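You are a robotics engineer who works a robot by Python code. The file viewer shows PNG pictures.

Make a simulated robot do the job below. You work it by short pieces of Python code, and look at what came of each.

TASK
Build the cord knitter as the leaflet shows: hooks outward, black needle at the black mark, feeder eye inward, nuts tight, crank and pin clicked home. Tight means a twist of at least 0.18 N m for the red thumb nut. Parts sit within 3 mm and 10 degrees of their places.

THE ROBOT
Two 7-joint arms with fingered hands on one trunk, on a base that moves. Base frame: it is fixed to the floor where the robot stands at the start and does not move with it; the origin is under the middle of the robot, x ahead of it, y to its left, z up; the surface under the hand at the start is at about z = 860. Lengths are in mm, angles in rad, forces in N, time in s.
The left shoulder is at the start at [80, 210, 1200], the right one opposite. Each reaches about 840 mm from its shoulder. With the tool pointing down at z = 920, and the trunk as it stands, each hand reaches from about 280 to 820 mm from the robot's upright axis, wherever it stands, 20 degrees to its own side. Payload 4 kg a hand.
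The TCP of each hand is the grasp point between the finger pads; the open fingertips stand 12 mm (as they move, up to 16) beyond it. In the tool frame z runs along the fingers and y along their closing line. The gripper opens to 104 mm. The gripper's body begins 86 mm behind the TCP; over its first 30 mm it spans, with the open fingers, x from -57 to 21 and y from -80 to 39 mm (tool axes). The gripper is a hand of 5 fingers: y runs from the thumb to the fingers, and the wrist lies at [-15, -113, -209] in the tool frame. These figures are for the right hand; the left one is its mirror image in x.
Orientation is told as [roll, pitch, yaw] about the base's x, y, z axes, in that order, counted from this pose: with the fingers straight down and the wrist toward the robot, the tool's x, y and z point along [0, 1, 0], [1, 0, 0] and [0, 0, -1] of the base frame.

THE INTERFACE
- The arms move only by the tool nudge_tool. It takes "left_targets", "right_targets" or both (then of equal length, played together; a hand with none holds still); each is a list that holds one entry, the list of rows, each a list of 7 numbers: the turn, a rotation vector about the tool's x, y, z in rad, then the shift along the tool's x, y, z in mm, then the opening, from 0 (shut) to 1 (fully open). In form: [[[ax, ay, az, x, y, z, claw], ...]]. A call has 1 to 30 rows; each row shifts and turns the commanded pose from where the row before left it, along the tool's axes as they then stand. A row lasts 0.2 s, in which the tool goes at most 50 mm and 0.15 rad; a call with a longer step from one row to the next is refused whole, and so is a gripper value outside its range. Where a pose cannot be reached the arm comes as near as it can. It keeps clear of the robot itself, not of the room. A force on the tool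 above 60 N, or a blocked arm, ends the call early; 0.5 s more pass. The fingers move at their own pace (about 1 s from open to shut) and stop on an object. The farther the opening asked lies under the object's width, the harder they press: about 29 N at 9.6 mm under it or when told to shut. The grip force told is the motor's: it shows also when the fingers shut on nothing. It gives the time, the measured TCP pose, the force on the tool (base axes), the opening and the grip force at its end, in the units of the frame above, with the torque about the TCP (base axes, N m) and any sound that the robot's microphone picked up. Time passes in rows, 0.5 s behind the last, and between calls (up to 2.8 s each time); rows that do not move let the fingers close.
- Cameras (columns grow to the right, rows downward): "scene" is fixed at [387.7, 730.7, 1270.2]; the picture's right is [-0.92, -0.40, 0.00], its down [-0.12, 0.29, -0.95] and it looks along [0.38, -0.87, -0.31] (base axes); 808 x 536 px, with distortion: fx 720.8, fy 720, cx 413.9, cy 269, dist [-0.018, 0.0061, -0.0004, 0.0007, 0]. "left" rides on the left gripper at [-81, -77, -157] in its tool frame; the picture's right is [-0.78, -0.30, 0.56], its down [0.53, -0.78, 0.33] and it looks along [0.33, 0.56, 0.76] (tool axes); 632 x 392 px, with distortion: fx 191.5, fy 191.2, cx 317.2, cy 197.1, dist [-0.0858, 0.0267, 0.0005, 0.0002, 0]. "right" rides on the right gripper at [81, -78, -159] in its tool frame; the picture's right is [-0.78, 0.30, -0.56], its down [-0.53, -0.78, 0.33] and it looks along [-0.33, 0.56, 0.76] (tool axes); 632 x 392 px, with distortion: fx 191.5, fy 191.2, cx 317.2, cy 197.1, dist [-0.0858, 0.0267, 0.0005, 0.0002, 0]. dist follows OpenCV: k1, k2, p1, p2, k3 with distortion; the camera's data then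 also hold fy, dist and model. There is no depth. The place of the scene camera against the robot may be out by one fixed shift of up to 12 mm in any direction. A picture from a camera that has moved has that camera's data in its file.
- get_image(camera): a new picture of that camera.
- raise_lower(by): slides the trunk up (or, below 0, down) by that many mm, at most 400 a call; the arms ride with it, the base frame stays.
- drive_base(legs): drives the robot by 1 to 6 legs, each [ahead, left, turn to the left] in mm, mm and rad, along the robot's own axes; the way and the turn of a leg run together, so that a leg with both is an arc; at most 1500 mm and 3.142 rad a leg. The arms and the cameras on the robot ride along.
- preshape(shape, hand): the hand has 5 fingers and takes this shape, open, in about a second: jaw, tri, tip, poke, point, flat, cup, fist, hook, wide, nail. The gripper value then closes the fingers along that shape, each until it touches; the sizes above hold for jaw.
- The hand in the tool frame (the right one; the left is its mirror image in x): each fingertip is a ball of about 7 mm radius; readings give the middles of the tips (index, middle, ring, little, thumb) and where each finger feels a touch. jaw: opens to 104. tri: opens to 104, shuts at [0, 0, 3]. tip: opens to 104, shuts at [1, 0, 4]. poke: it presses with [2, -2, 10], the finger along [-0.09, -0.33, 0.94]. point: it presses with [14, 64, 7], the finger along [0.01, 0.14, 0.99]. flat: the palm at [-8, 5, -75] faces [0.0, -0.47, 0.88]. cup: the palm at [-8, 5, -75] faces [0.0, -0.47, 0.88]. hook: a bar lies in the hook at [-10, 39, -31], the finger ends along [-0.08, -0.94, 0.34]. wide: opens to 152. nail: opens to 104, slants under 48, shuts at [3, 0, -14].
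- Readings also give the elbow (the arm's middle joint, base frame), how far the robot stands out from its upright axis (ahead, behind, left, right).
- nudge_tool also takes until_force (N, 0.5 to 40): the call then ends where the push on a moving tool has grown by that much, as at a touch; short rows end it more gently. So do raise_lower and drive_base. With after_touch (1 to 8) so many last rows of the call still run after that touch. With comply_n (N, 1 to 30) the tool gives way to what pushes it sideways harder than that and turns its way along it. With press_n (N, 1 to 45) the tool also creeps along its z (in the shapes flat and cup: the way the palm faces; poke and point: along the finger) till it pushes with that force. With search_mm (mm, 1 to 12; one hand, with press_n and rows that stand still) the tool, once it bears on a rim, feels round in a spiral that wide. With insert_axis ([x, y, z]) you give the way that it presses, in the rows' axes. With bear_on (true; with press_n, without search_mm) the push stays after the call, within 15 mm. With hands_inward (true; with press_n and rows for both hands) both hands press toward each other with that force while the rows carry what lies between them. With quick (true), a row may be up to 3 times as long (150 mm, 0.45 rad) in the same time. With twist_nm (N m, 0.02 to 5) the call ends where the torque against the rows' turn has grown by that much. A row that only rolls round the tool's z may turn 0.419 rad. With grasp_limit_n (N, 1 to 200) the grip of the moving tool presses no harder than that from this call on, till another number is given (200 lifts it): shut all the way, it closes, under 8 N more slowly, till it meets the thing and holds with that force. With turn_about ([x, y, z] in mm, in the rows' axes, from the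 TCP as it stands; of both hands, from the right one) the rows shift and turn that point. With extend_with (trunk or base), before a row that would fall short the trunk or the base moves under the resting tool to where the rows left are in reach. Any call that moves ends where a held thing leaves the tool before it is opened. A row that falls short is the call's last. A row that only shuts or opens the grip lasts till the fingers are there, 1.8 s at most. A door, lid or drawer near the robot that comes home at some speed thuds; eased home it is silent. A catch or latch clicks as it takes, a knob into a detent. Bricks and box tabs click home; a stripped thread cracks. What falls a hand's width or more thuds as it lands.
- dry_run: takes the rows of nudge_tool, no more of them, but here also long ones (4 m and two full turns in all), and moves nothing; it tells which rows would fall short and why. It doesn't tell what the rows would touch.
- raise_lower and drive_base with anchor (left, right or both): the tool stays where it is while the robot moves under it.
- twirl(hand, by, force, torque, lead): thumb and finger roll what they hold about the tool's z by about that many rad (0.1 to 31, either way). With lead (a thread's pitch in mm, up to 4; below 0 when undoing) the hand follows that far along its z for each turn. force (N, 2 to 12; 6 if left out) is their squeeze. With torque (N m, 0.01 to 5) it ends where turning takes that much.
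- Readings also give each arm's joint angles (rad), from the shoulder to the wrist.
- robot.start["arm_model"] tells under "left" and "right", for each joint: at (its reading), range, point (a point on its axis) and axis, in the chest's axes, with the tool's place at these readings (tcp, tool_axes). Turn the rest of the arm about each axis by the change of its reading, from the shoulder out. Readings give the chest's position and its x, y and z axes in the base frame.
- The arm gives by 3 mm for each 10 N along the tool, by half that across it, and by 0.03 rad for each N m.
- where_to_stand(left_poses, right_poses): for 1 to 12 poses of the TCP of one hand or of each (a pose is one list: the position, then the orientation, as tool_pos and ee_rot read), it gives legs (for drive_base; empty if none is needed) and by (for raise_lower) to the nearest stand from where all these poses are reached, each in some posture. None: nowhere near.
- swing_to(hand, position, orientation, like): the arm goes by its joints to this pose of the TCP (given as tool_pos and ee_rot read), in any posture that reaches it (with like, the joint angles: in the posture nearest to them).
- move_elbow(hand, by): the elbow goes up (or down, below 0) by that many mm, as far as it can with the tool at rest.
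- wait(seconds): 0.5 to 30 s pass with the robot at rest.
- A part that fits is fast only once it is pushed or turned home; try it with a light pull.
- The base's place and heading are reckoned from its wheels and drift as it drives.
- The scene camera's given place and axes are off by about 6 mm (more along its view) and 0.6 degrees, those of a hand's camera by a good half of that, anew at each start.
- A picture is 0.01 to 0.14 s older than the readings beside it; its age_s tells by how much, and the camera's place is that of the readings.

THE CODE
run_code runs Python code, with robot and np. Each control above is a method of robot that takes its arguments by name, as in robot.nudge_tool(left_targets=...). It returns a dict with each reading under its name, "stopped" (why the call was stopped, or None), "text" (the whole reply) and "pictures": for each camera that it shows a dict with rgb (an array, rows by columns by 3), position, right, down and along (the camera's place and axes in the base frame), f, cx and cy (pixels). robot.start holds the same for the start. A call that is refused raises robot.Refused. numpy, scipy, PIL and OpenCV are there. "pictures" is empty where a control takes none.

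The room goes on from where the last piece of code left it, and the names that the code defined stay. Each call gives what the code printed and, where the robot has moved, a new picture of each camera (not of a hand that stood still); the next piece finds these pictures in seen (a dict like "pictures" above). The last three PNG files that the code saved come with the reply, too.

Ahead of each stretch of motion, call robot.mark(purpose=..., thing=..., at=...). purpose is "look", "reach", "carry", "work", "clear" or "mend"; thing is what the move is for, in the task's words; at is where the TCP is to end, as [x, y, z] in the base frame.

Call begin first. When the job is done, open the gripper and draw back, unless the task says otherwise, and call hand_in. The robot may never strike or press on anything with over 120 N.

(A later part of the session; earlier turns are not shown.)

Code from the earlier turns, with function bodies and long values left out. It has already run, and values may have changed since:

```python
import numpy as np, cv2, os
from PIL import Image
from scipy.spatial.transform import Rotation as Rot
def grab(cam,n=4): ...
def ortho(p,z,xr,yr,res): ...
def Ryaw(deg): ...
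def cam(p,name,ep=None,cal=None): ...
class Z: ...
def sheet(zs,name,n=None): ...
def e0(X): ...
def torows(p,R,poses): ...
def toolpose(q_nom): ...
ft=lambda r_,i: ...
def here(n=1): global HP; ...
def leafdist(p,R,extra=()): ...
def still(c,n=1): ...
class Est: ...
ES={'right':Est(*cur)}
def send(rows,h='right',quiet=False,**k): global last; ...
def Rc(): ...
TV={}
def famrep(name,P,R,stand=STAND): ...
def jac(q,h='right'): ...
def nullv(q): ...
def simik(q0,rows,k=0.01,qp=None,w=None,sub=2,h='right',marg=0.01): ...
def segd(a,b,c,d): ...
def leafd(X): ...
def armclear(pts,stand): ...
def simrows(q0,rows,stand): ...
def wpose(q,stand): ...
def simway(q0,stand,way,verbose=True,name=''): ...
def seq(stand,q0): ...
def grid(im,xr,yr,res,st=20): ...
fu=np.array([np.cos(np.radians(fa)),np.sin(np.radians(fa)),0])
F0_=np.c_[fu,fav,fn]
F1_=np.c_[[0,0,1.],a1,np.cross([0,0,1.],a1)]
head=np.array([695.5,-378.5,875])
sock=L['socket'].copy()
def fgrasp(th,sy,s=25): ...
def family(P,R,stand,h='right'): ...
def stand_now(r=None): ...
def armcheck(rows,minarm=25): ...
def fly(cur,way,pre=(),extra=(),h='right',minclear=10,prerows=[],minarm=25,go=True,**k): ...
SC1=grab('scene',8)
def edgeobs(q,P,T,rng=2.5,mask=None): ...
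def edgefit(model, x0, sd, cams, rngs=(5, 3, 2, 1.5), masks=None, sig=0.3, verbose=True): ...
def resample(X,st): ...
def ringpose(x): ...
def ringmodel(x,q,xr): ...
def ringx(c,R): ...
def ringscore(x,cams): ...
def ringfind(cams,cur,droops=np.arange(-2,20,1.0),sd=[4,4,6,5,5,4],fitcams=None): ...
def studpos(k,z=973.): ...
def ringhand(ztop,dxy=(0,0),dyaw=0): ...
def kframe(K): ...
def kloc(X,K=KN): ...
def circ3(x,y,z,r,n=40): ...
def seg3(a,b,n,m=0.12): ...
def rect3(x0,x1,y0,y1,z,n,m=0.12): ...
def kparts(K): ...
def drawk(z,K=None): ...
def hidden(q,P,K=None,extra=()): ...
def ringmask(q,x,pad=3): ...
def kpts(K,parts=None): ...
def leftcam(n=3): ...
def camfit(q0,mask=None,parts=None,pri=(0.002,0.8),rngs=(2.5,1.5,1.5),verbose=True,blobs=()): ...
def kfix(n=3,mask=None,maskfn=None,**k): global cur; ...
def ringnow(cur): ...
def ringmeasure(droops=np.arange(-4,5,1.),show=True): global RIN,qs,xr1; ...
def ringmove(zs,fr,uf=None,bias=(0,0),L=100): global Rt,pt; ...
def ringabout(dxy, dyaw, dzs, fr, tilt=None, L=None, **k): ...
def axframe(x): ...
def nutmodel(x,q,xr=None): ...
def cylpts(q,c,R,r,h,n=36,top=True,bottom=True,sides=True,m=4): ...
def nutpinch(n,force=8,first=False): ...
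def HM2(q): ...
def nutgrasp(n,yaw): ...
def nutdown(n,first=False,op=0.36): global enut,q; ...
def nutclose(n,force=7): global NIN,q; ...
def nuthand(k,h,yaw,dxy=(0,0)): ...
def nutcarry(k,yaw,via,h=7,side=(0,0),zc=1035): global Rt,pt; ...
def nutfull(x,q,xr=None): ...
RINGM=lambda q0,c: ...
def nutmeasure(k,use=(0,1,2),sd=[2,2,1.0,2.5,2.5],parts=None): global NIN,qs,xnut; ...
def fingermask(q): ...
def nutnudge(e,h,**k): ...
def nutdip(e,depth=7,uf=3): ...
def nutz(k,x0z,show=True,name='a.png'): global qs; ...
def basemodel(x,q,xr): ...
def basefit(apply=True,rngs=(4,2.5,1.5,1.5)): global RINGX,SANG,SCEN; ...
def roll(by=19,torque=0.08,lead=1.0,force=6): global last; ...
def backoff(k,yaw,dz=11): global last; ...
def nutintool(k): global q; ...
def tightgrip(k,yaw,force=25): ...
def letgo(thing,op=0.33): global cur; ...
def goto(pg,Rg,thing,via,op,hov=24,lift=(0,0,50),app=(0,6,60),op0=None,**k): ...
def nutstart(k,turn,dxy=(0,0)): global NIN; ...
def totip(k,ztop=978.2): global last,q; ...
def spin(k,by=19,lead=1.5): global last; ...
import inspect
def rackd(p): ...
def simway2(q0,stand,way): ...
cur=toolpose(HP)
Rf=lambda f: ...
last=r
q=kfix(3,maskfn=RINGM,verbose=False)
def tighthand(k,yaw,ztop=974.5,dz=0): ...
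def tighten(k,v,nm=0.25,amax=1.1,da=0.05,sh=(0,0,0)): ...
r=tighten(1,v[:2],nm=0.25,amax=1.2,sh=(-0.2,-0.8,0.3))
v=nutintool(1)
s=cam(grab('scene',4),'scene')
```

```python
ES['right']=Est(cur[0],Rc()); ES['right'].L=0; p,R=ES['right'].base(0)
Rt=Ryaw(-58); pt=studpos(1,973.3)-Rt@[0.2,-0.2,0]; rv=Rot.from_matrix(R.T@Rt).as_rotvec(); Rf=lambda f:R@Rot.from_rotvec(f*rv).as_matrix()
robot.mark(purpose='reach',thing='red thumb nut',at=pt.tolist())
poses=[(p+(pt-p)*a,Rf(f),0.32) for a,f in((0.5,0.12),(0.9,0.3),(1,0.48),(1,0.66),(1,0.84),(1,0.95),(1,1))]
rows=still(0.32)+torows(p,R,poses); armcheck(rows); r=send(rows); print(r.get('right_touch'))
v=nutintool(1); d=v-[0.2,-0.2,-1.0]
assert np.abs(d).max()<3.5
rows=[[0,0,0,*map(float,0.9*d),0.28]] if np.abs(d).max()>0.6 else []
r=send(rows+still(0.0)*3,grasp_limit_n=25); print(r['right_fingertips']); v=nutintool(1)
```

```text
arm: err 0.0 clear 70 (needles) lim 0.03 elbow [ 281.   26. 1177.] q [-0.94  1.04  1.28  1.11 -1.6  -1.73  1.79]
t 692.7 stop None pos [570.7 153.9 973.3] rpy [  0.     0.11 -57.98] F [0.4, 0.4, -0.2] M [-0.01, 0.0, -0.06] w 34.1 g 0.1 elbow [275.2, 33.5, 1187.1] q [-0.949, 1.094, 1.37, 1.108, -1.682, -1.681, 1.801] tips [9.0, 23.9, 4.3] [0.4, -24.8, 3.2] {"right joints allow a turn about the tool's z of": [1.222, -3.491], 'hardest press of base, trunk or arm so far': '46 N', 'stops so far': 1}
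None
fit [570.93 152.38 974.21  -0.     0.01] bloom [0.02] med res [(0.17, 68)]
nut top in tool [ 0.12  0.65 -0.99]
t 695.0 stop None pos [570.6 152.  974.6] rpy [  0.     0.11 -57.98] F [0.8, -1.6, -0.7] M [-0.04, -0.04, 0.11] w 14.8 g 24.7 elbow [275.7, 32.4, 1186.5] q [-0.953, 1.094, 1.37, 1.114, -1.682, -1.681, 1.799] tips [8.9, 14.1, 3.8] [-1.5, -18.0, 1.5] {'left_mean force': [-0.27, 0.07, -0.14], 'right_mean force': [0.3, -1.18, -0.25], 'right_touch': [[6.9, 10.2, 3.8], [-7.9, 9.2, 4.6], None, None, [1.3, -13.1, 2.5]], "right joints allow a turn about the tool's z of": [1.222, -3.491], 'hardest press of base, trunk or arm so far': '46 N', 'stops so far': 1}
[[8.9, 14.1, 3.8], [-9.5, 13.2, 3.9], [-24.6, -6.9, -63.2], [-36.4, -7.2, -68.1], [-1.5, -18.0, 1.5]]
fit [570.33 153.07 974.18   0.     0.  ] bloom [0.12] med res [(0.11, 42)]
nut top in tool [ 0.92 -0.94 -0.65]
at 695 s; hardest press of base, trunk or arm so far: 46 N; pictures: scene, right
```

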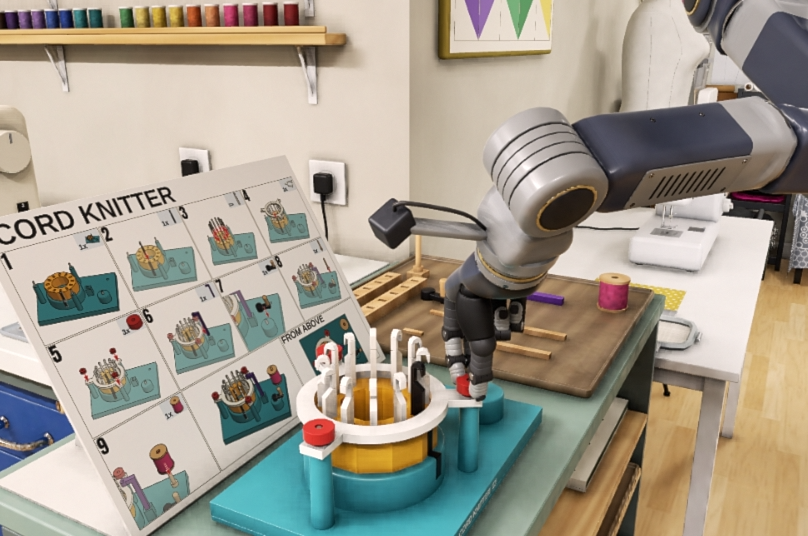

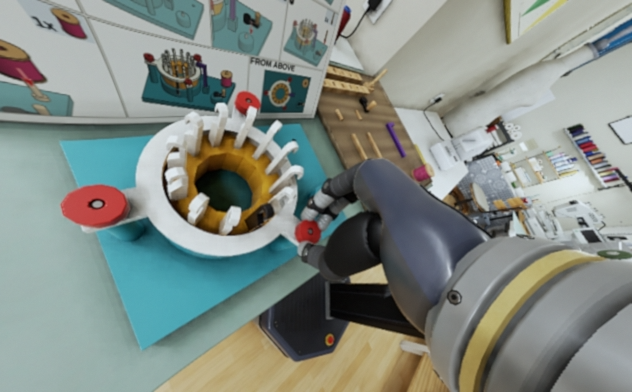

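```python
r=tighten(1,v[:2],nm=0.17,amax=0.75); print(r['right_contact_force'],r['right_moment'],r.get('right_touch'))
```

```text
arm: err 0.0 clear 73 (needles) lim 0.07 elbow [ 349.   68. 1232.] q [-0.66  1.23  1.47  0.8  -1.63 -1.93  2.5 ]
every row is in reach
t 698.7 stop None pos [567.7 152.  974.2] rpy [   0.06   -0.4  -100.5 ] F [-7.5, -1.2, 1.1] M [-0.08, 0.1, 0.09] w 12.9 g 24.9 elbow [351.4, 66.6, 1226.1] q [-0.661, 1.229, 1.461, 0.798, -1.623, -1.944, 2.499] tips [8.9, 14.1, 3.8] [-2.6, -17.3, 2.1] {'right_touch': [[7.3, 10.5, 4.4], [-4.9, 6.6, 7.2], None, None, [-0.7, -12.7, 1.9]], "right joints allow a turn about the tool's z of": [0.524, -4.189], 'hardest press of base, trunk or arm so far': '46 N', 'stops so far': 1}
turned 0.74 rad
[-7.5, -1.2, 1.1] [-0.08, 0.1, 0.09] [[7.3, 10.5, 4.4], [-4.9, 6.6, 7.2], None, None, [-0.7, -12.7, 1.9]]
at 699 s; hardest press of base, trunk or arm so far: 46 N; pictures: scene, right
```

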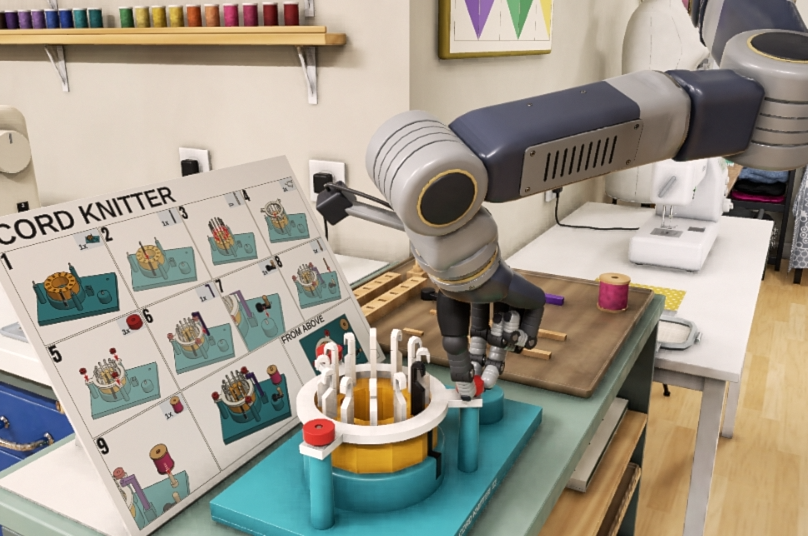

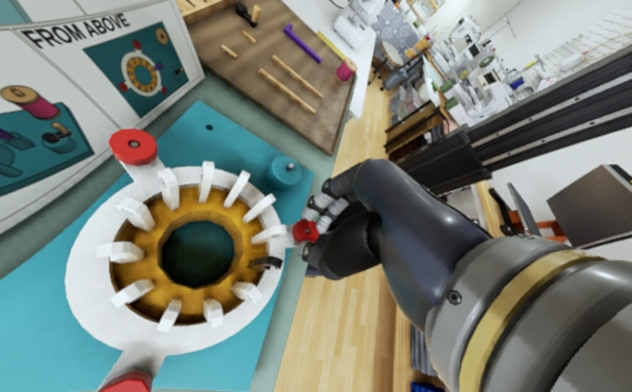

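```python
print(last['right_fingertips']); basefit(apply=False); 
q=kfix(4,maskfn=RINGM); x=edgefit(nutmodel,np.r_[studpos(1,974.2),0,0],[2.5,2.5,0.15,0.1,0.1],[q],rngs=(2.5,1.5,1.2),masks=[HM2(q)]); print(cur[1].T@(x[:3]-cur[0]),cur[0])
s=cam(grab('scene',6),'scene'); z=Z(q,studpos(1),(36,36),11).dot(nutmodel(x,q)[0],(0,255,0),1)
for i in (0,1,4): z.ball(cur[0]+cur[1]@ft(last,i),7,(0,0,255))
sheet([Z(s,studpos(1),(36,36),11),z],'a.png')
```

```text
[[8.9, 14.1, 3.8], [-7.8, 11.4, 3.0], [-25.6, -4.5, -66.1], [-37.4, -7.0, -71.0], [-2.6, -17.3, 2.1]]
fit [650.47 189.6   84.81] bloom [-0.06  0.28] med res [(0.05, 70), (0.24, 47)]
base now [650.48 189.64  84.82] change [ 0.02  0.02 -0.  ] total [-0.12 -2.56 -0.93]
cam [0.02 0.01 0.11] [-0.13 -0.53  0.35] {'boss': (24, 0.33), 'pin': (14, 0.04), 'plate': (63, 0.06)}
fit [570.41 153.05 974.2    0.     0.  ] bloom [0.04] med res [(0.14, 46)]
[ 3.15 -1.28  0.12] [567.08 152.37 974.33]
at 699 s; hardest press of base, trunk or arm so far: 46 N; pictures: a.png
```

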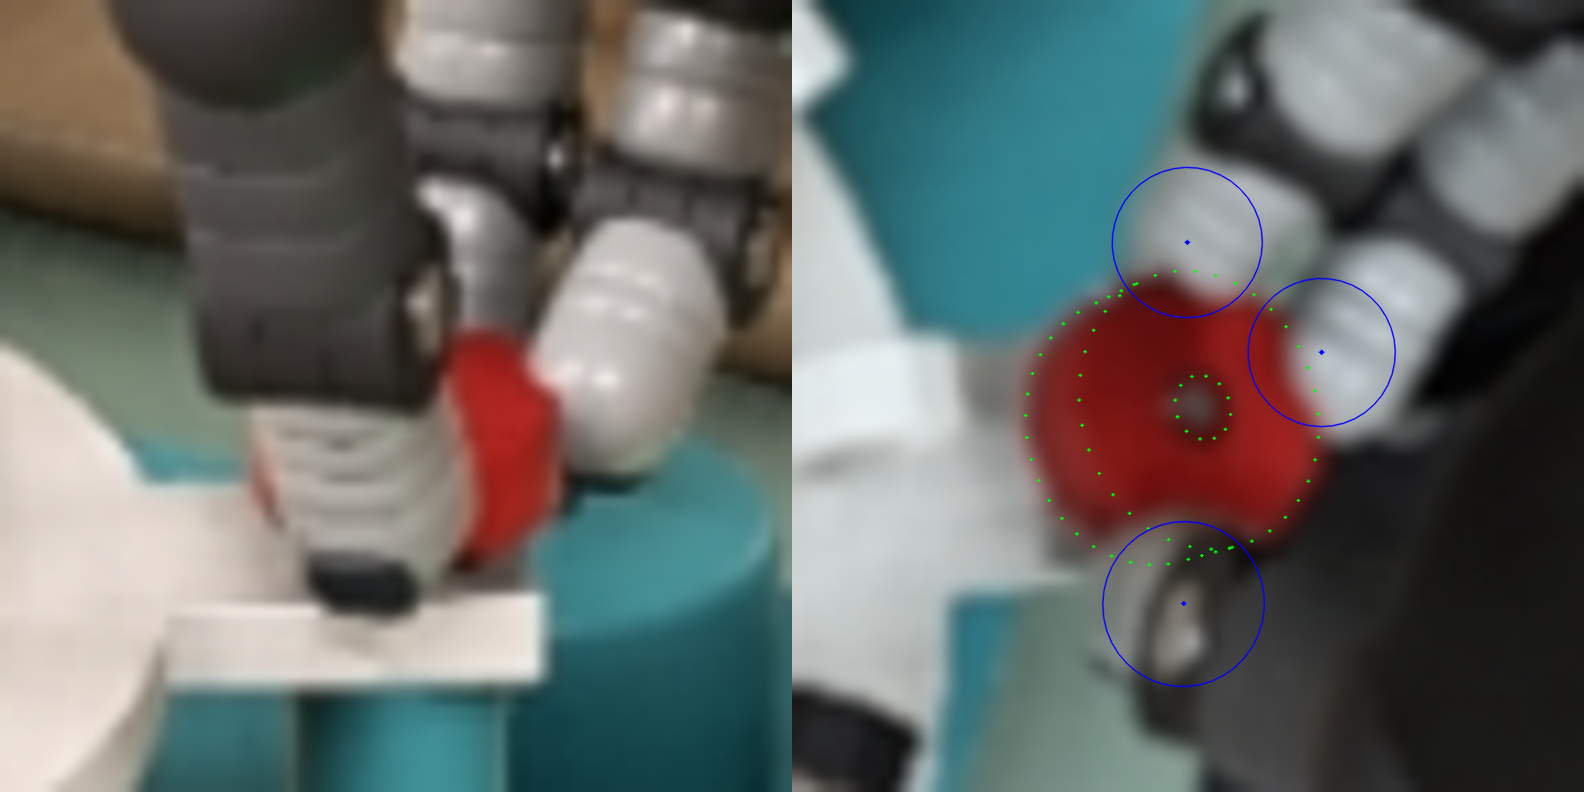

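```python
r=send(still(0.32),quiet=True); print(r.get('right_touch'),r['right_moment'],r['right_contact_force'])
q=kfix(3,maskfn=RINGM,verbose=False)
ES['right']=Est(cur[0],Rc()); ES['right'].L=0; p,R=ES['right'].base(0)
Rt=Ryaw(-42); pt=studpos(1,972.9)+[-0.2,0.3,0]-Rt@[0.0,-0.8,0]; rv=Rot.from_matrix(R.T@Rt).as_rotvec(); Rf=lambda f:R@Rot.from_rotvec(f*rv).as_matrix(); print(p,pt)
robot.mark(purpose='mend',thing='red thumb nut',at=pt.tolist())
poses=[(p+(pt-p)*a,Rf(f),0.32) for a,f in((0.5,0.1),(0.85,0.24),(1,0.38),(1,0.52),(1,0.66),(1,0.8),(1,0.93),(1,1))]
rows=torows(p,R,poses); armcheck(rows); r=send(rows); print(r.get('right_touch'))
v=nutintool(1)
s=cam(grab('scene',8),'scene'); xs=edgefit(nutmodel,np.r_[studpos(1,974.5),0,0],[0.2,0.2,2,0.1,0.1],[s],rngs=(2.5,1.5,1.2),masks=[fingermask(s)])
sheet([Z(s,studpos(1,970),(24,24),16,gain=1.3),Z(q,studpos(1,970),(24,24),16)],'a.png')
```

```text
None [0.01, 0.0, 0.02] [0.4, 0.0, 0.5]
[566.41 151.5  974.34] [571.16 152.53 972.9 ]
arm: err 0.0 clear 77 (needles) lim 0.08 elbow [ 254.   12. 1175.] q [-1.05  1.03  1.35  1.25 -1.64 -1.56  1.53]
t 703.0 stop None pos [573.2 153.1 970.7] rpy [  0.29  -0.11 -42.06] F [-0.5, 0.2, 0.1] M [0.0, -0.05, -0.01] w 34.3 g 0.1 elbow [258.4, 11.9, 1166.4] q [-1.049, 1.018, 1.344, 1.243, -1.623, -1.553, 1.543] tips [7.7, 24.2, 4.2] [0.3, -24.5, 2.6] {"right joints allow a turn about the tool's z of": [1.571, -3.142], 'hardest press of base, trunk or arm so far': '46 N', 'stops so far': 1}
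None
fit [571.02 152.87 974.21  -0.02   0.  ] bloom [-0.06] med res [(0.23, 68)]
nut top in tool [-2.49 -1.65 -3.66]
fit [570.7  152.75 974.36  -0.01   0.01] bloom [0.14] med res [(0.21, 39)]
at 703 s; hardest press of base, trunk or arm so far: 46 N; pictures: scene, right, a.png
```

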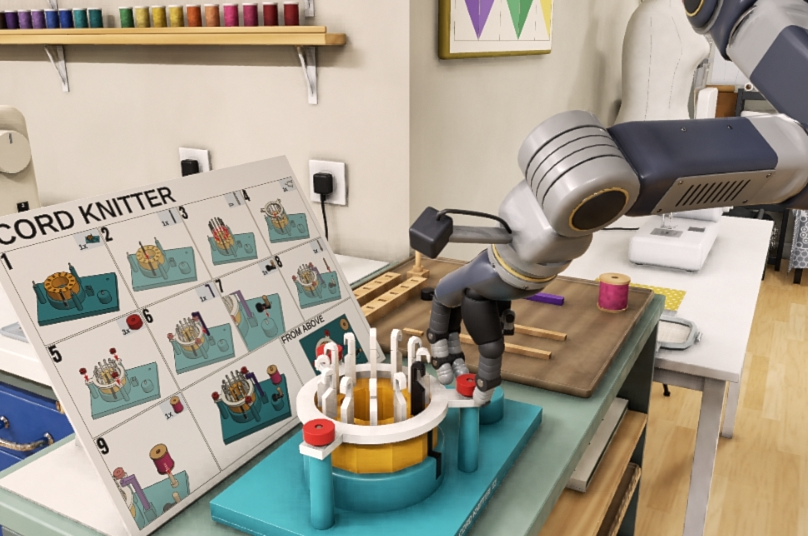

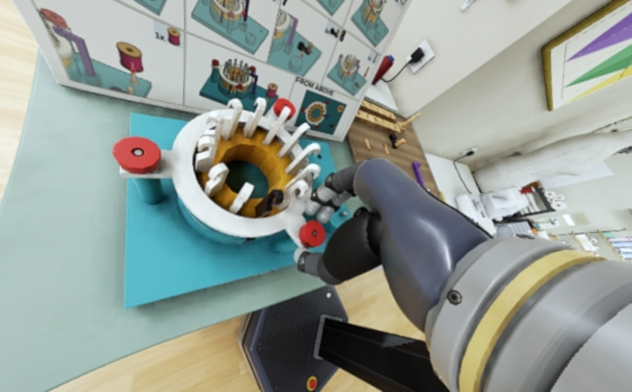

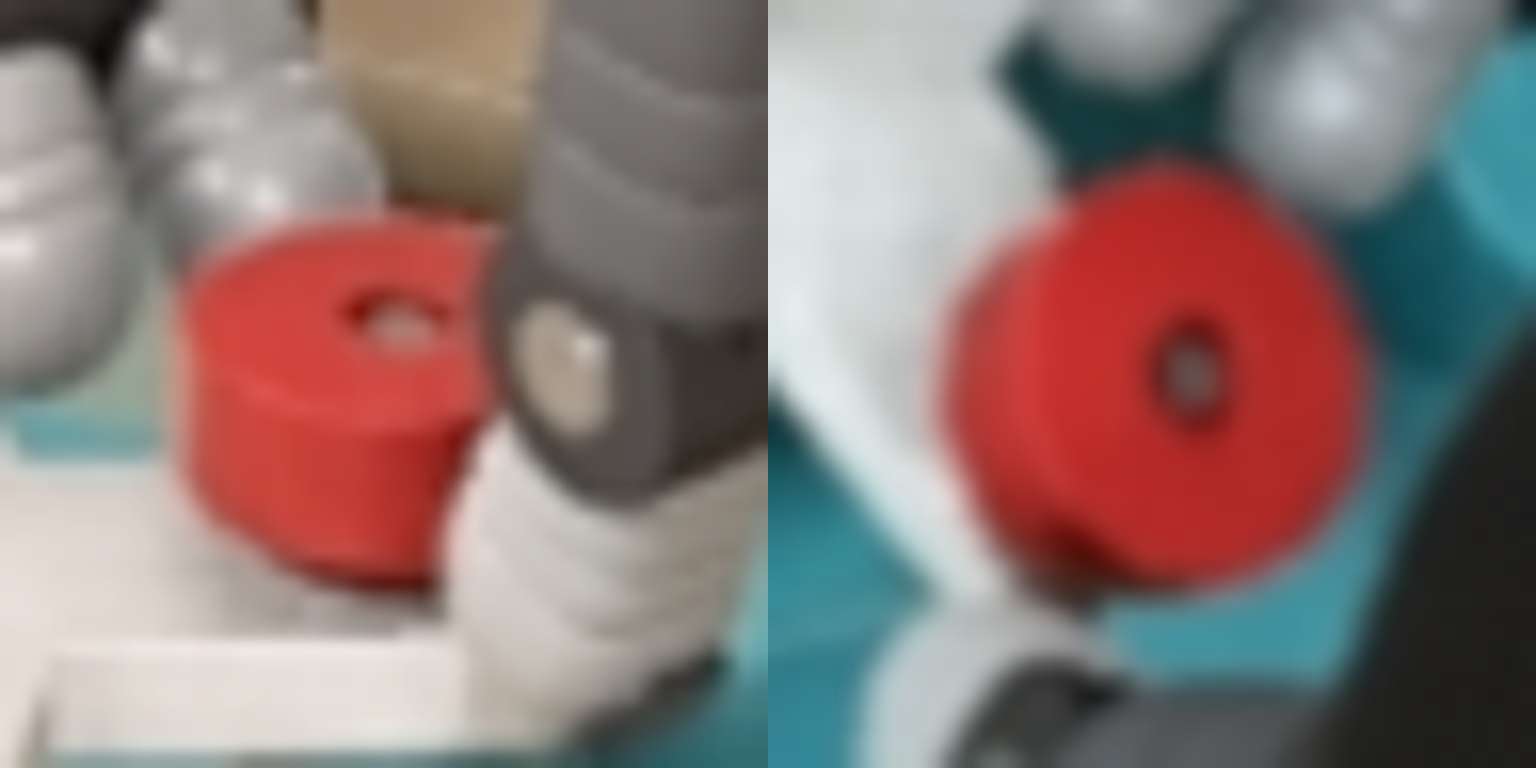

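```python
A=np.array(Image.open('b.png'))[:,768:].astype('f4'); B=Z(s,studpos(1,970),(24,24),16,gain=1.3).im.astype('f4')
def shiftfit(A,B,box):
    y0,y1,x0,x1=box; best=[]
    for dy in np.arange(-12,13):
        for dx in np.arange(-6,7):
            a=A[y0:y1,x0:x1]; b=B[y0+dy:y1+dy,x0+dx:x1+dx]; a=a-a.mean((0,1)); b=b-b.mean((0,1)); best.append((1-(a*b).sum()/np.sqrt((a*a).sum()*(b*b).sum()),dy,dx))
    return min(best)
for nm,box in (('hole',(270,370,320,470)),('bottom-left',(470,620,170,420)),('tab',(610,750,20,400)),('front edge',(370,450,220,440))): print(nm,shiftfit(A,B,box))
sheet([A.astype('u1'),B.astype('u1')],'a.png')
```

```text
hole (np.float32(0.079639316), np.int64(2), np.int64(-1))
bottom-left (np.float32(0.012675881), np.int64(-1), np.int64(-4))
tab (np.float32(0.04603511), np.int64(3), np.int64(-2))
front edge (np.float32(0.43604988), np.int64(1), np.int64(-6))
at 703 s; hardest press of base, trunk or arm so far: 46 N; pictures: a.png
```

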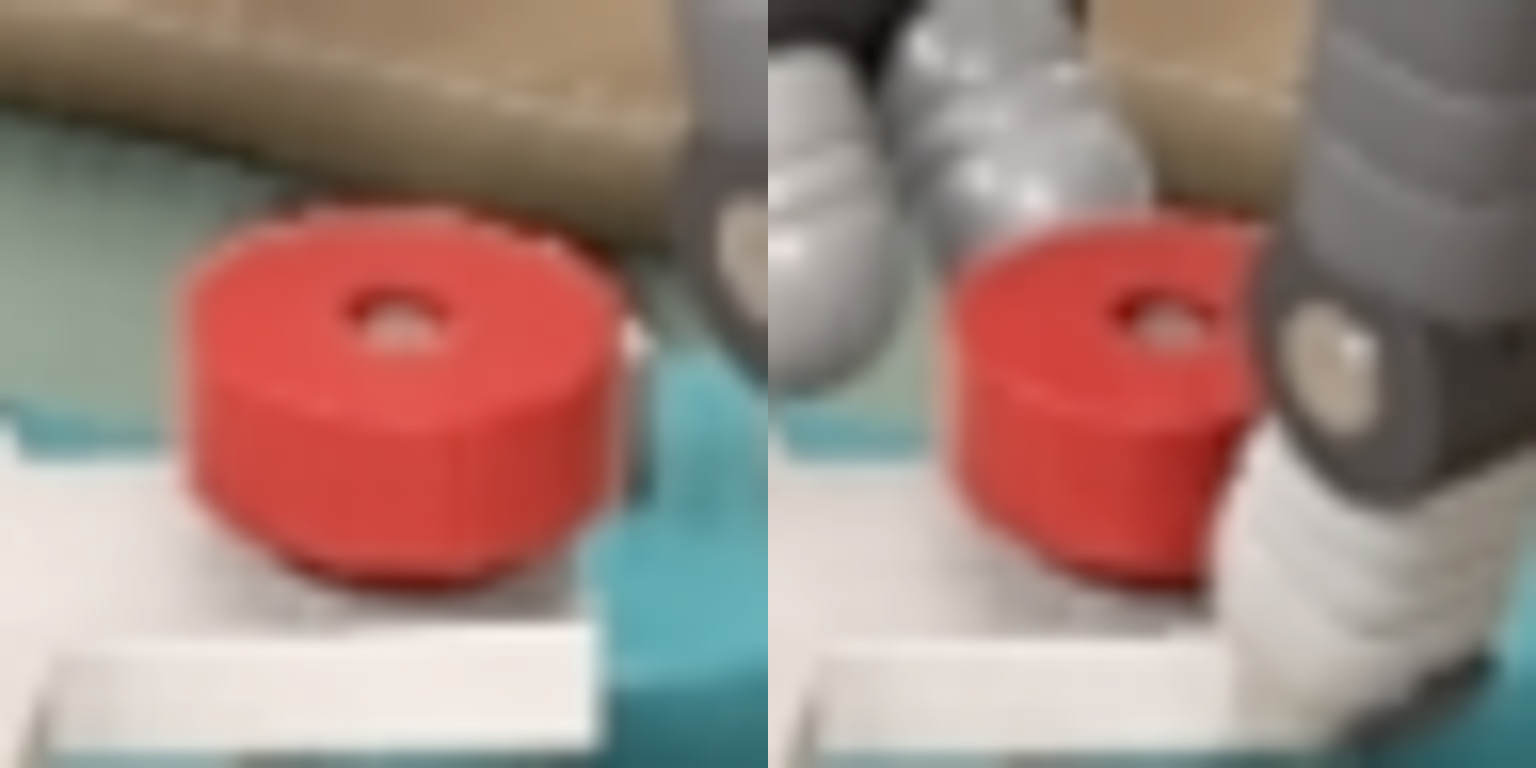

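```python
d=v-[0.0,-0.8,-1.9]; print(d)
r=send([[0,0,0,*map(float,0.55*d),0.32],[0,0,0,*map(float,0.35*d),0.28]]+still(0.28),quiet=True); print(r.get('right_touch'))
v=nutintool(1); d=v-[0.0,-0.8,-1.9]
rows=[[0,0,0,*map(float,0.8*d),0.28]] if np.abs(d).max()>0.7 else []
r=send(rows+still(0.0)*3,grasp_limit_n=200); print(r['right_fingertips']); v=nutintool(1)
```

```text
[-2.49 -0.85 -1.76]
None
fit [570.82 153.   974.22  -0.01   0.01] bloom [0.03] med res [(0.18, 51)]
nut top in tool [-1.08 -1.14 -2.11]
t 705.5 stop None pos [571.4 152.3 973.1] rpy [  0.29  -0.11 -42.28] F [-0.8, 2.1, 0.8] M [-0.02, 0.02, 0.03] w 13.5 g 29.0 elbow [255.9, 8.0, 1167.7] q [-1.059, 1.018, 1.344, 1.257, -1.623, -1.562, 1.541] tips [7.9, 14.4, 4.3] [0.5, -16.7, 3.4] {'left_mean force': [-0.17, 0.23, -0.32], 'right_mean force': [-0.58, 0.95, -0.05], 'right_touch': [[5.5, 10.6, 3.7], [-6.4, 11.9, 4.0], None, None, [0.9, -11.5, 3.5]], "right joints allow a turn about the tool's z of": [1.571, -3.142], 'hardest press of base, trunk or arm so far': '46 N', 'stops so far': 1}
[[7.9, 14.4, 4.3], [-7.3, 14.6, 4.7], [-24.7, -6.6, -61.6], [-36.0, -7.6, -66.7], [0.5, -16.7, 3.4]]
fit [570.78 153.05 974.2   -0.     0.01] bloom [0.14] med res [(0.16, 37)]
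nut top in tool [-0.06 -0.71 -1.58]
at 705 s; hardest press of base, trunk or arm so far: 46 N; pictures: scene, right
```

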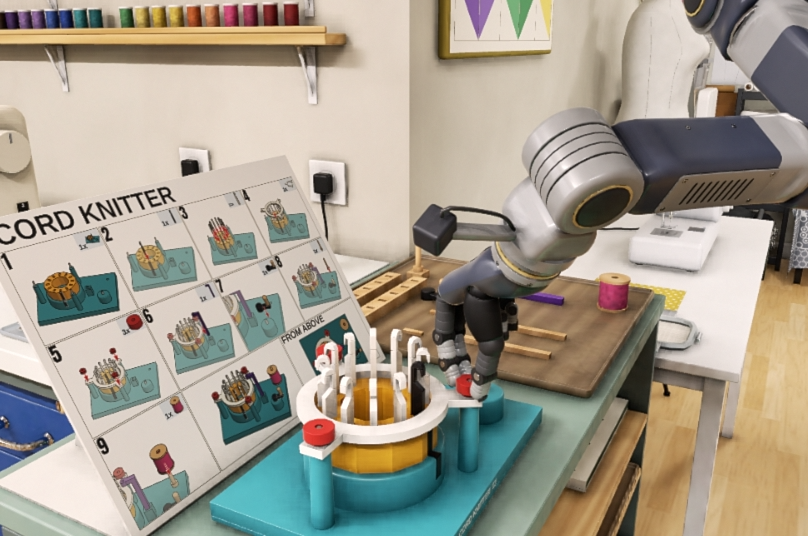

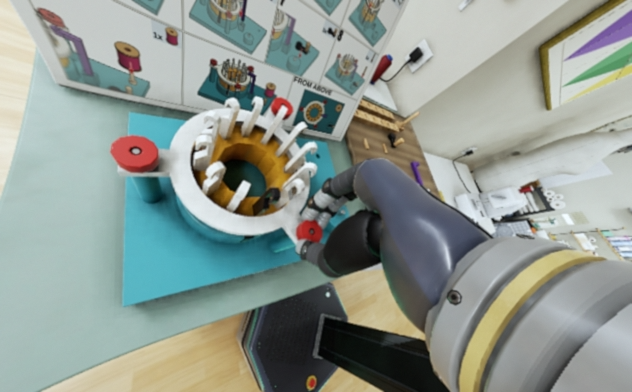

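```python
robot.mark(purpose='work',thing='red thumb nut',at=cur[0].tolist())
M=0.02; v=np.array([-0.06,-0.71,-1.58])
for it in range(5):
    sh=np.clip(0.8*(v-[0,-0.8,-1.6]),-1.2,1.2)*(np.abs(v-[0,-0.8,-1.6])>0.5)
    rows=[[0,0,0.05,*map(float,sh*0.5),0.0]]*2+[[0,0,0.05,0,0,0,0.0]]
    r=send(rows,twist_nm=float(max(0.26-M,0.05)),turn_about=[0.0,-0.8,0.0],quiet=True); M=r['right_moment'][2]
    print('yaw %.1f'%np.degrees(r['right_ee_rot'][2]),'M',r['right_moment'],'F',r['right_contact_force'],[r['right_fingertips'][i] for i in (0,1,4)],r.get('right_touch'),r['stopped'], r.get('sound'))
    v=nutintool(1)
    if M>=0.235 or r['stopped'] or np.linalg.norm(r['right_contact_force'])>5.5: break
```

```text
yaw -50.2 M [0.0, -0.01, 0.05] F [0.7, 5.5, -1.1] [[10.4, 13.5, 4.7], [-11.3, 13.5, 3.1], [-0.7, -15.4, 2.9]] [[7.1, 9.6, 4.4], [-8.3, 9.2, 2.6], None, None, [-0.5, -10.6, 3.1]] None None
fit [570.17 153.41 974.19   0.    -0.  ] bloom [0.06] med res [(0.12, 33)]
nut top in tool [-0.61 -0.2  -1.34]
at 707 s; hardest press of base, trunk or arm so far: 46 N; pictures: scene, right
```

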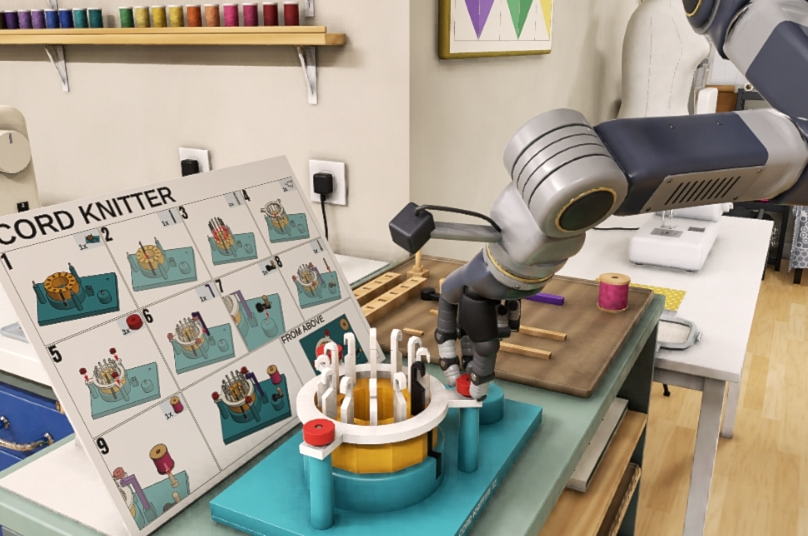

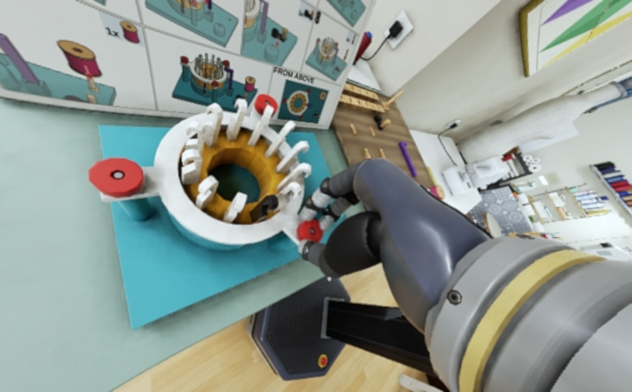

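```python
SN=[cam(grab('scene',8),'scene')]
for it in range(3):
    sh=np.clip(0.9*(v-[0,-0.8,-1.6]),-1.2,1.2)*(np.abs(v-[0,-0.8,-1.6])>0.4)
    rows=[[0,0,0.05,*map(float,sh*0.5),0.0]]*2+[[0,0,0.05,0,0,0,0.0]]
    r=send(rows,twist_nm=float(max(0.26-M,0.05)),turn_about=[0.0,-0.8,0.0],quiet=True); M=r['right_moment'][2]
    print('yaw %.1f'%np.degrees(r['right_ee_rot'][2]),'M',r['right_moment'],'F',r['right_contact_force'],[r['right_fingertips'][i] for i in (0,1,4)],r.get('right_touch'),r['stopped'], r.get('sound'))
    v=nutintool(1); SN.append(cam(grab('scene',8),'scene'))
    if M>=0.235 or r['stopped'] or np.linalg.norm(r['right_contact_force'])>7: break
sheet([Z(s_,studpos(1,970),(18,18),12,gain=1.0) for s_ in SN],'a.png')
```

```text
yaw -58.7 M [0.02, -0.05, 0.14] F [-0.3, 4.0, -0.9] [[9.1, 12.3, 3.5], [-11.6, 13.3, 3.0], [-3.4, -16.4, 3.1]] [[5.8, 10.0, 4.2], [-9.1, 9.4, 2.7], None, None, [-1.9, -11.9, 3.4]] None None
fit [570.56 152.87 974.18   0.    -0.  ] bloom [0.16] med res [(0.12, 37)]
nut top in tool [-1.66  0.06 -1.07]
yaw -67.4 M [0.04, 0.0, 0.06] F [-1.5, 5.5, -0.5] [[16.2, 8.2, 2.0], [-10.8, 12.0, 3.7], [-0.9, -15.9, 2.3]] [[12.2, 6.0, 2.5], [-8.8, 8.4, 2.5], None, None, [0.2, -10.3, 2.4]] None None
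fit [570.47 152.91 974.19   0.    -0.  ] bloom [0.12] med res [(0.15, 37)]
nut top in tool [ 0.84  0.06 -1.5 ]
yaw -75.7 M [0.0, -0.02, 0.25] F [1.6, 6.5, -0.3] [[10.2, 12.0, 2.9], [-10.0, 11.7, 3.4], [-1.6, -16.7, 3.3]] [[7.3, 10.9, 3.0], [-8.4, 9.3, 3.8], None, None, [-1.2, -11.4, 3.2]] None None
fit [570.17 153.27 974.19   0.    -0.  ] bloom [0.19] med res [(0.14, 41)]
nut top in tool [-0.37 -0.79 -1.23]
at 710 s; hardest press of base, trunk or arm so far: 46 N; pictures: scene, right, a.png
```

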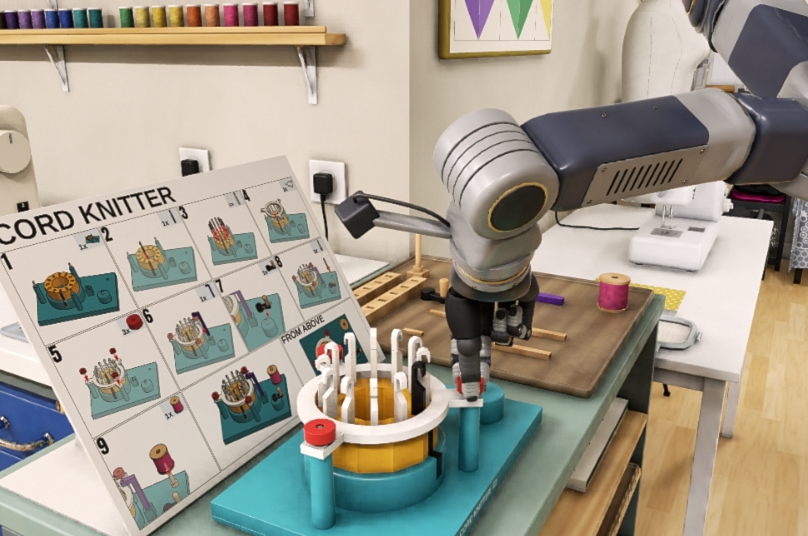

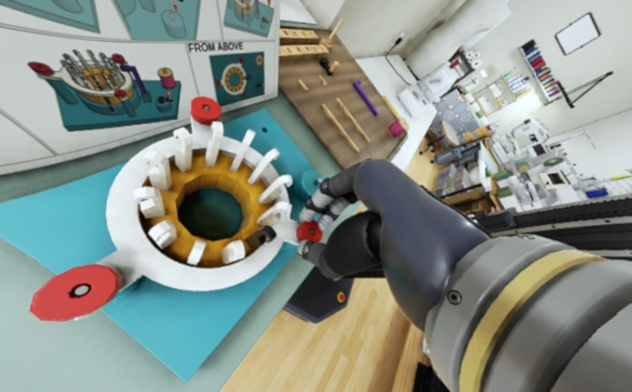

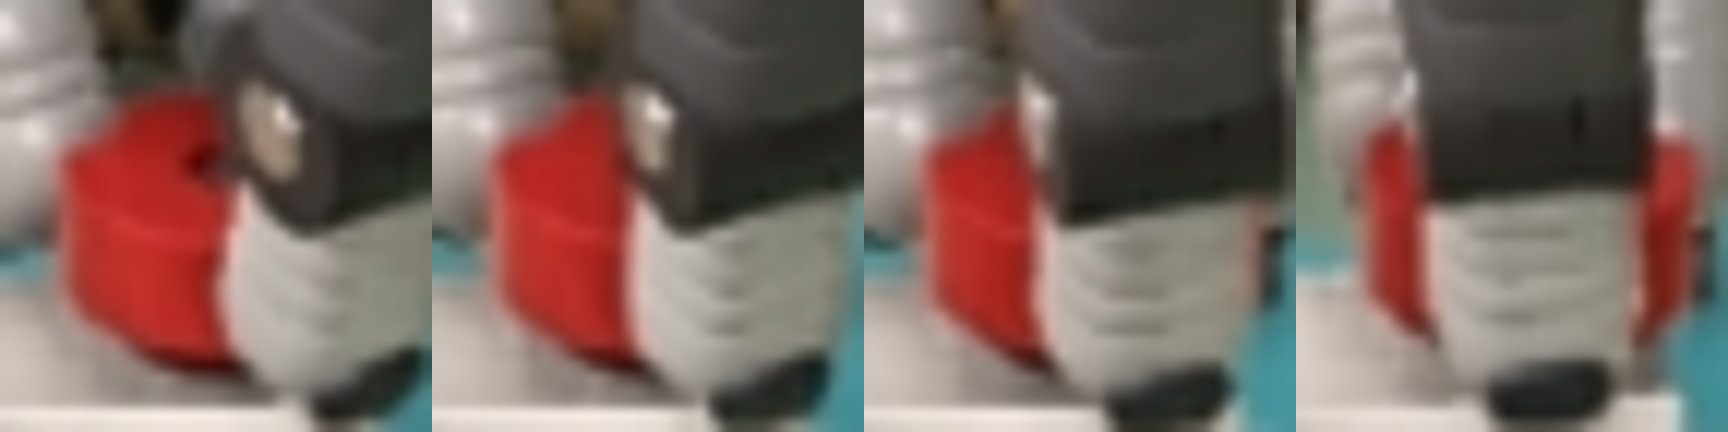

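```python
for i in range(2):
    r=robot.wait(seconds=0.5); last=r; print('M',r['right_moment'],'F',r['right_contact_force'],r.get('right_mean force'),[r['right_fingertips'][i] for i in (0,1,4)],r.get('right_touch'))
basefit(apply=False);
```

```text
M [-0.01, 0.0, 0.2] F [1.9, 7.0, 0.1] [1.22, 6.96, 0.29] [[10.2, 12.0, 2.9], [-10.0, 11.7, 3.4], [-1.6, -16.7, 3.3]] [[6.4, 10.1, 3.0], [-7.5, 9.2, 3.4], None, None, [-0.9, -12.3, 3.3]]
M [0.01, 0.03, 0.2] F [1.2, 6.3, 0.0] [1.33, 7.02, -0.08] [[10.2, 12.0, 2.9], [-10.0, 11.7, 3.4], [-1.6, -16.7, 3.3]] [[7.9, 9.4, 2.1], [-6.6, 8.7, 3.5], None, None, [0.0, -12.1, 2.6]]
fit [650.1  189.07  84.95] bloom [-0.07  0.01] med res [(0.06, 72), (0.34, 38)]
base now [650.11 189.11  84.96] change [-0.34 -0.51  0.14] total [-0.49 -3.09 -0.79]
at 711 s; hardest press of base, trunk or arm so far: 46 N; pictures: scene
```

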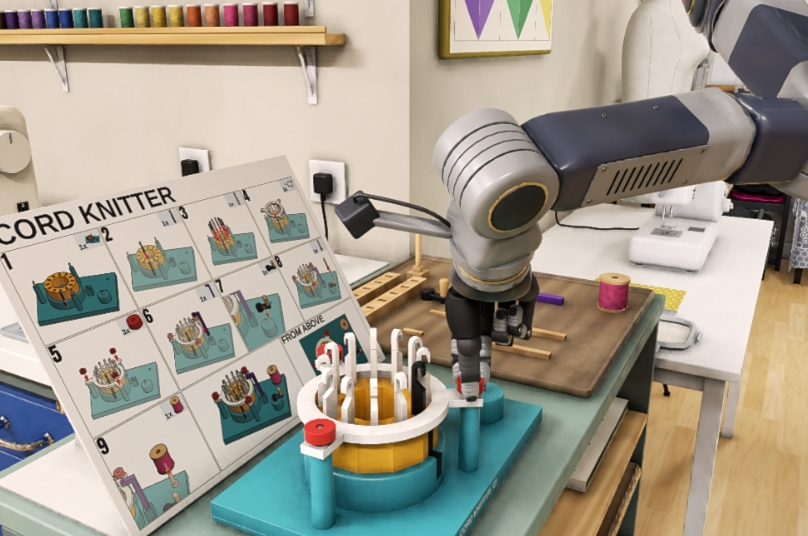

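```python
rows=[[0,0,0.03,0,-0.4,0,0.0]]*2+[[0,0,0.03,0,0,0,0.0]]*2
r=send(rows,twist_nm=0.08,turn_about=[-0.2,-0.4,0.0],quiet=True)
print('yaw %.1f'%np.degrees(r['right_ee_rot'][2]),'M',r['right_moment'],'F',r['right_contact_force'],[r['right_fingertips'][i] for i in (0,1,4)],r.get('right_touch'),r['stopped'], r.get('sound'))
r=robot.wait(seconds=0.5); last=r; print('M',r['right_moment'],'F',r['right_contact_force'],r.get('right_mean force'),[r['right_fingertips'][i] for i in (0,1,4)],r.get('right_touch'))
```

```text
yaw -82.6 M [-0.01, -0.01, 0.28] F [-0.1, 5.9, 0.3] [[10.2, 12.0, 2.9], [-10.2, 13.2, 3.6], [-1.3, -16.3, 3.1]] [[7.0, 9.2, 3.8], [-7.5, 9.5, 3.6], None, None, [0.2, -12.2, 3.4]] None None
M [0.0, 0.0, 0.28] F [1.4, 5.6, 0.2] [0.83, 6.18, 0.04] [[10.2, 12.0, 2.9], [-10.2, 13.2, 3.6], [-1.3, -16.3, 3.1]] [[7.6, 9.9, 2.9], [-7.7, 10.4, 2.8], None, None, [-0.3, -11.7, 3.0]]
at 713 s; hardest press of base, trunk or arm so far: 46 N; pictures: scene, right
```

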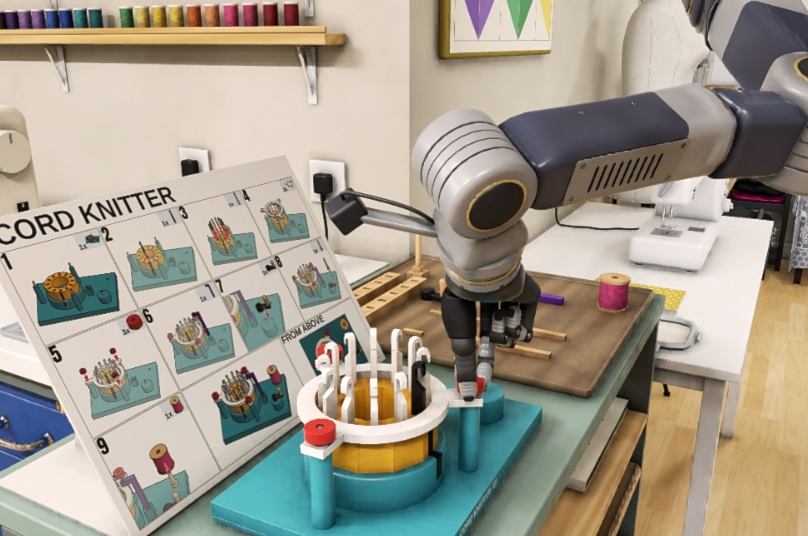

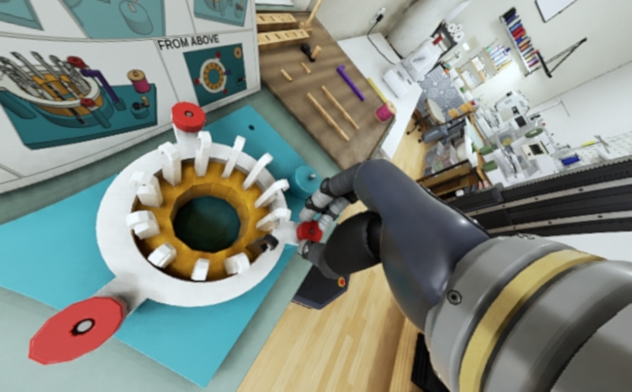

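```python
here(1); cur=toolpose(HP); robot.mark(purpose='clear',thing='red thumb nut',at=(cur[0]+[0,0,50]).tolist())
r=send(still(0.33)); print(r.get('right_touch'))
basefit(); q=kfix(4,maskfn=RINGM); ES['right']=Est(cur[0],Rc()); ES['right'].L=0; TV['k1end']=q
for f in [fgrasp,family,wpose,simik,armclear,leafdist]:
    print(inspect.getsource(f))
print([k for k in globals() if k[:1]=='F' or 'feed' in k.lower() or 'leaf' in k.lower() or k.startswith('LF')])
```

```text
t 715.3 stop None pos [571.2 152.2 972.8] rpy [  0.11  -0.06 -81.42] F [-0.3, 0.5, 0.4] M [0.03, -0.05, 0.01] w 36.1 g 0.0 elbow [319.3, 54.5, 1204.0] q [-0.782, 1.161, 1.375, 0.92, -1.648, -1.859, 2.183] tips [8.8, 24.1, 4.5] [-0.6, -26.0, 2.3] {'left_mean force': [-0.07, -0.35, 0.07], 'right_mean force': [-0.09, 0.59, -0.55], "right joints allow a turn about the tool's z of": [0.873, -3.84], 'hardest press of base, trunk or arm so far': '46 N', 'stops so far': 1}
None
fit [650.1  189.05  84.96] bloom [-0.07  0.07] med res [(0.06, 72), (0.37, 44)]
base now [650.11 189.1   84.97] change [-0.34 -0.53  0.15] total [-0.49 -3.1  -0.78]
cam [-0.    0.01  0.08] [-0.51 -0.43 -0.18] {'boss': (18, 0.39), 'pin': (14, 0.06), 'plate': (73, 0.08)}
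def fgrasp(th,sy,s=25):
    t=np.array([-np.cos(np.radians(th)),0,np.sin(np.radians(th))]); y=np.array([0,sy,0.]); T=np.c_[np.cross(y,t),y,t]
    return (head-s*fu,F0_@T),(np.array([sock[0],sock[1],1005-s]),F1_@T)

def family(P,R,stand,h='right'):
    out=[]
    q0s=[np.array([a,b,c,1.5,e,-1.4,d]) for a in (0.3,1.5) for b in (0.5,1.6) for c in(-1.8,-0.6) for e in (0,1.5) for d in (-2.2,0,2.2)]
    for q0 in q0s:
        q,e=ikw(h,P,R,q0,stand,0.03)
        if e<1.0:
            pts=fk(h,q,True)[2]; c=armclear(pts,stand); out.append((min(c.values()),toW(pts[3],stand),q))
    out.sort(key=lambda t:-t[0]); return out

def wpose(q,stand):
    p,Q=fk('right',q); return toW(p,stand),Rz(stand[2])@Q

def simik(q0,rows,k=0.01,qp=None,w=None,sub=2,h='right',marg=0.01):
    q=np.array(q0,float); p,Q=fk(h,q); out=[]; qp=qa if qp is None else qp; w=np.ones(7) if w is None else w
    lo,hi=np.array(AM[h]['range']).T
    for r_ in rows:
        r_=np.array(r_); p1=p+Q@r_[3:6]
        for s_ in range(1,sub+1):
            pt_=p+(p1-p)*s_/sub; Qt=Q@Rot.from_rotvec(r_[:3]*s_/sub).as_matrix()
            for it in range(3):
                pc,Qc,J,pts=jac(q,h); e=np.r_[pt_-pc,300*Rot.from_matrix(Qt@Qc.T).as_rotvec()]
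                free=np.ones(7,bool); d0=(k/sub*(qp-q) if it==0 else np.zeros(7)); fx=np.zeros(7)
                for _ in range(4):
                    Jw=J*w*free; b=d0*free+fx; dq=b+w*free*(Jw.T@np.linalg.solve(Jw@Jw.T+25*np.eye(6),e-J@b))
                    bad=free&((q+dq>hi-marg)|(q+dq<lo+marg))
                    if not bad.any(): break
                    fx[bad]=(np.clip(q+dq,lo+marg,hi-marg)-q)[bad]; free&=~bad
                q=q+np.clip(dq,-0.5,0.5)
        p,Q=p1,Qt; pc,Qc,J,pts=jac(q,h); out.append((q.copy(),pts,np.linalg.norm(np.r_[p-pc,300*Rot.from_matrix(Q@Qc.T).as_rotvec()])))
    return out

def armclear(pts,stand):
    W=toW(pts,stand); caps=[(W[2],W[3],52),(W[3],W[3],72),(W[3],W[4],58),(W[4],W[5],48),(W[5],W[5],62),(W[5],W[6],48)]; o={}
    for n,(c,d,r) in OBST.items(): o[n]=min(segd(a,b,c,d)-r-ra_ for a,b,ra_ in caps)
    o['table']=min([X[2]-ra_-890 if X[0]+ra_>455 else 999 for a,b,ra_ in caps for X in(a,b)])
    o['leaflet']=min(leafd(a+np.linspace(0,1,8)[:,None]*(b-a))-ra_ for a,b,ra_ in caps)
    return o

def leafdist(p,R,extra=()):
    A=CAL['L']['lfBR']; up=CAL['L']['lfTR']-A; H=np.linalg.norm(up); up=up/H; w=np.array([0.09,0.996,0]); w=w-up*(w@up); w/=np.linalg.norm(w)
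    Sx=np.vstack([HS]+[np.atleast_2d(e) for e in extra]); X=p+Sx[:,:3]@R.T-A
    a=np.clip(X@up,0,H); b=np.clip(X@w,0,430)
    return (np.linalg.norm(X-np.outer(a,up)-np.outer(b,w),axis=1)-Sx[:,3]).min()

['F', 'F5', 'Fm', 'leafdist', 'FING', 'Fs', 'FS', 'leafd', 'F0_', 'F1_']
at 715 s; hardest press of base, trunk or arm so far: 46 N; pictures: scene, right
```

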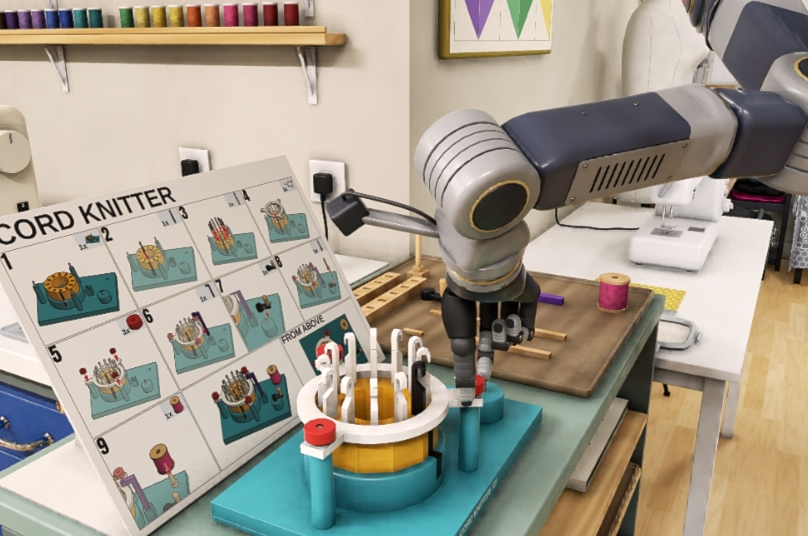

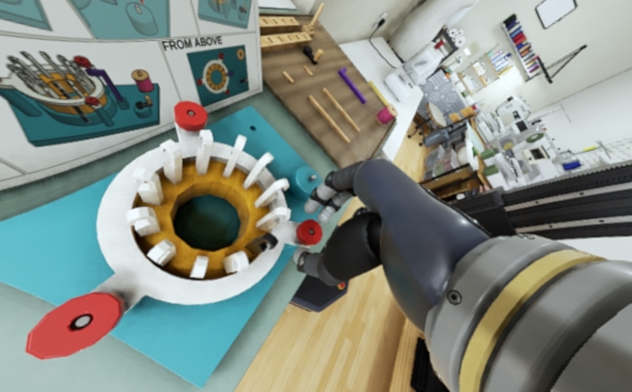

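```python
xr=(555,725); yr=(-430,-340); res=0.25
ims=[]
for k in ('F5h','nut3h','nut3d','nut2h','ringh2'):
    im=grid(ortho(TV[k],877,xr,yr,res),xr,yr,res,10); cv2.putText(im,'%s'%(k),(60,50),0,0.6,(255,255,255),1); ims.append(im)
sheet(ims,'a.png',5)
print(head,fu,F0_,F1_,sock)
s=cam(grab('scene',8),'scene'); q=cam(grab('right',8),'right')
sheet([Z(SC1,[640,-375,875],(60,30),12)],'b.png')
sheet([Z(q,(110,100),(110,60),5),Z(q,(230,75),(40,40),8)],'c.png')
```

```text
[ 695.5 -378.5  875. ] [ 0.99 -0.13  0.  ] [[ 0.99 -0.13  0.  ]
 [-0.13 -0.99 -0.  ]
 [ 0.    0.   -1.  ]] [[ 0.    0.07 -1.  ]
 [ 0.    1.    0.07]
 [ 1.    0.    0.  ]] [644.09 104.7  910.83]
at 715 s; hardest press of base, trunk or arm so far: 46 N; pictures: a.png, b.png
```

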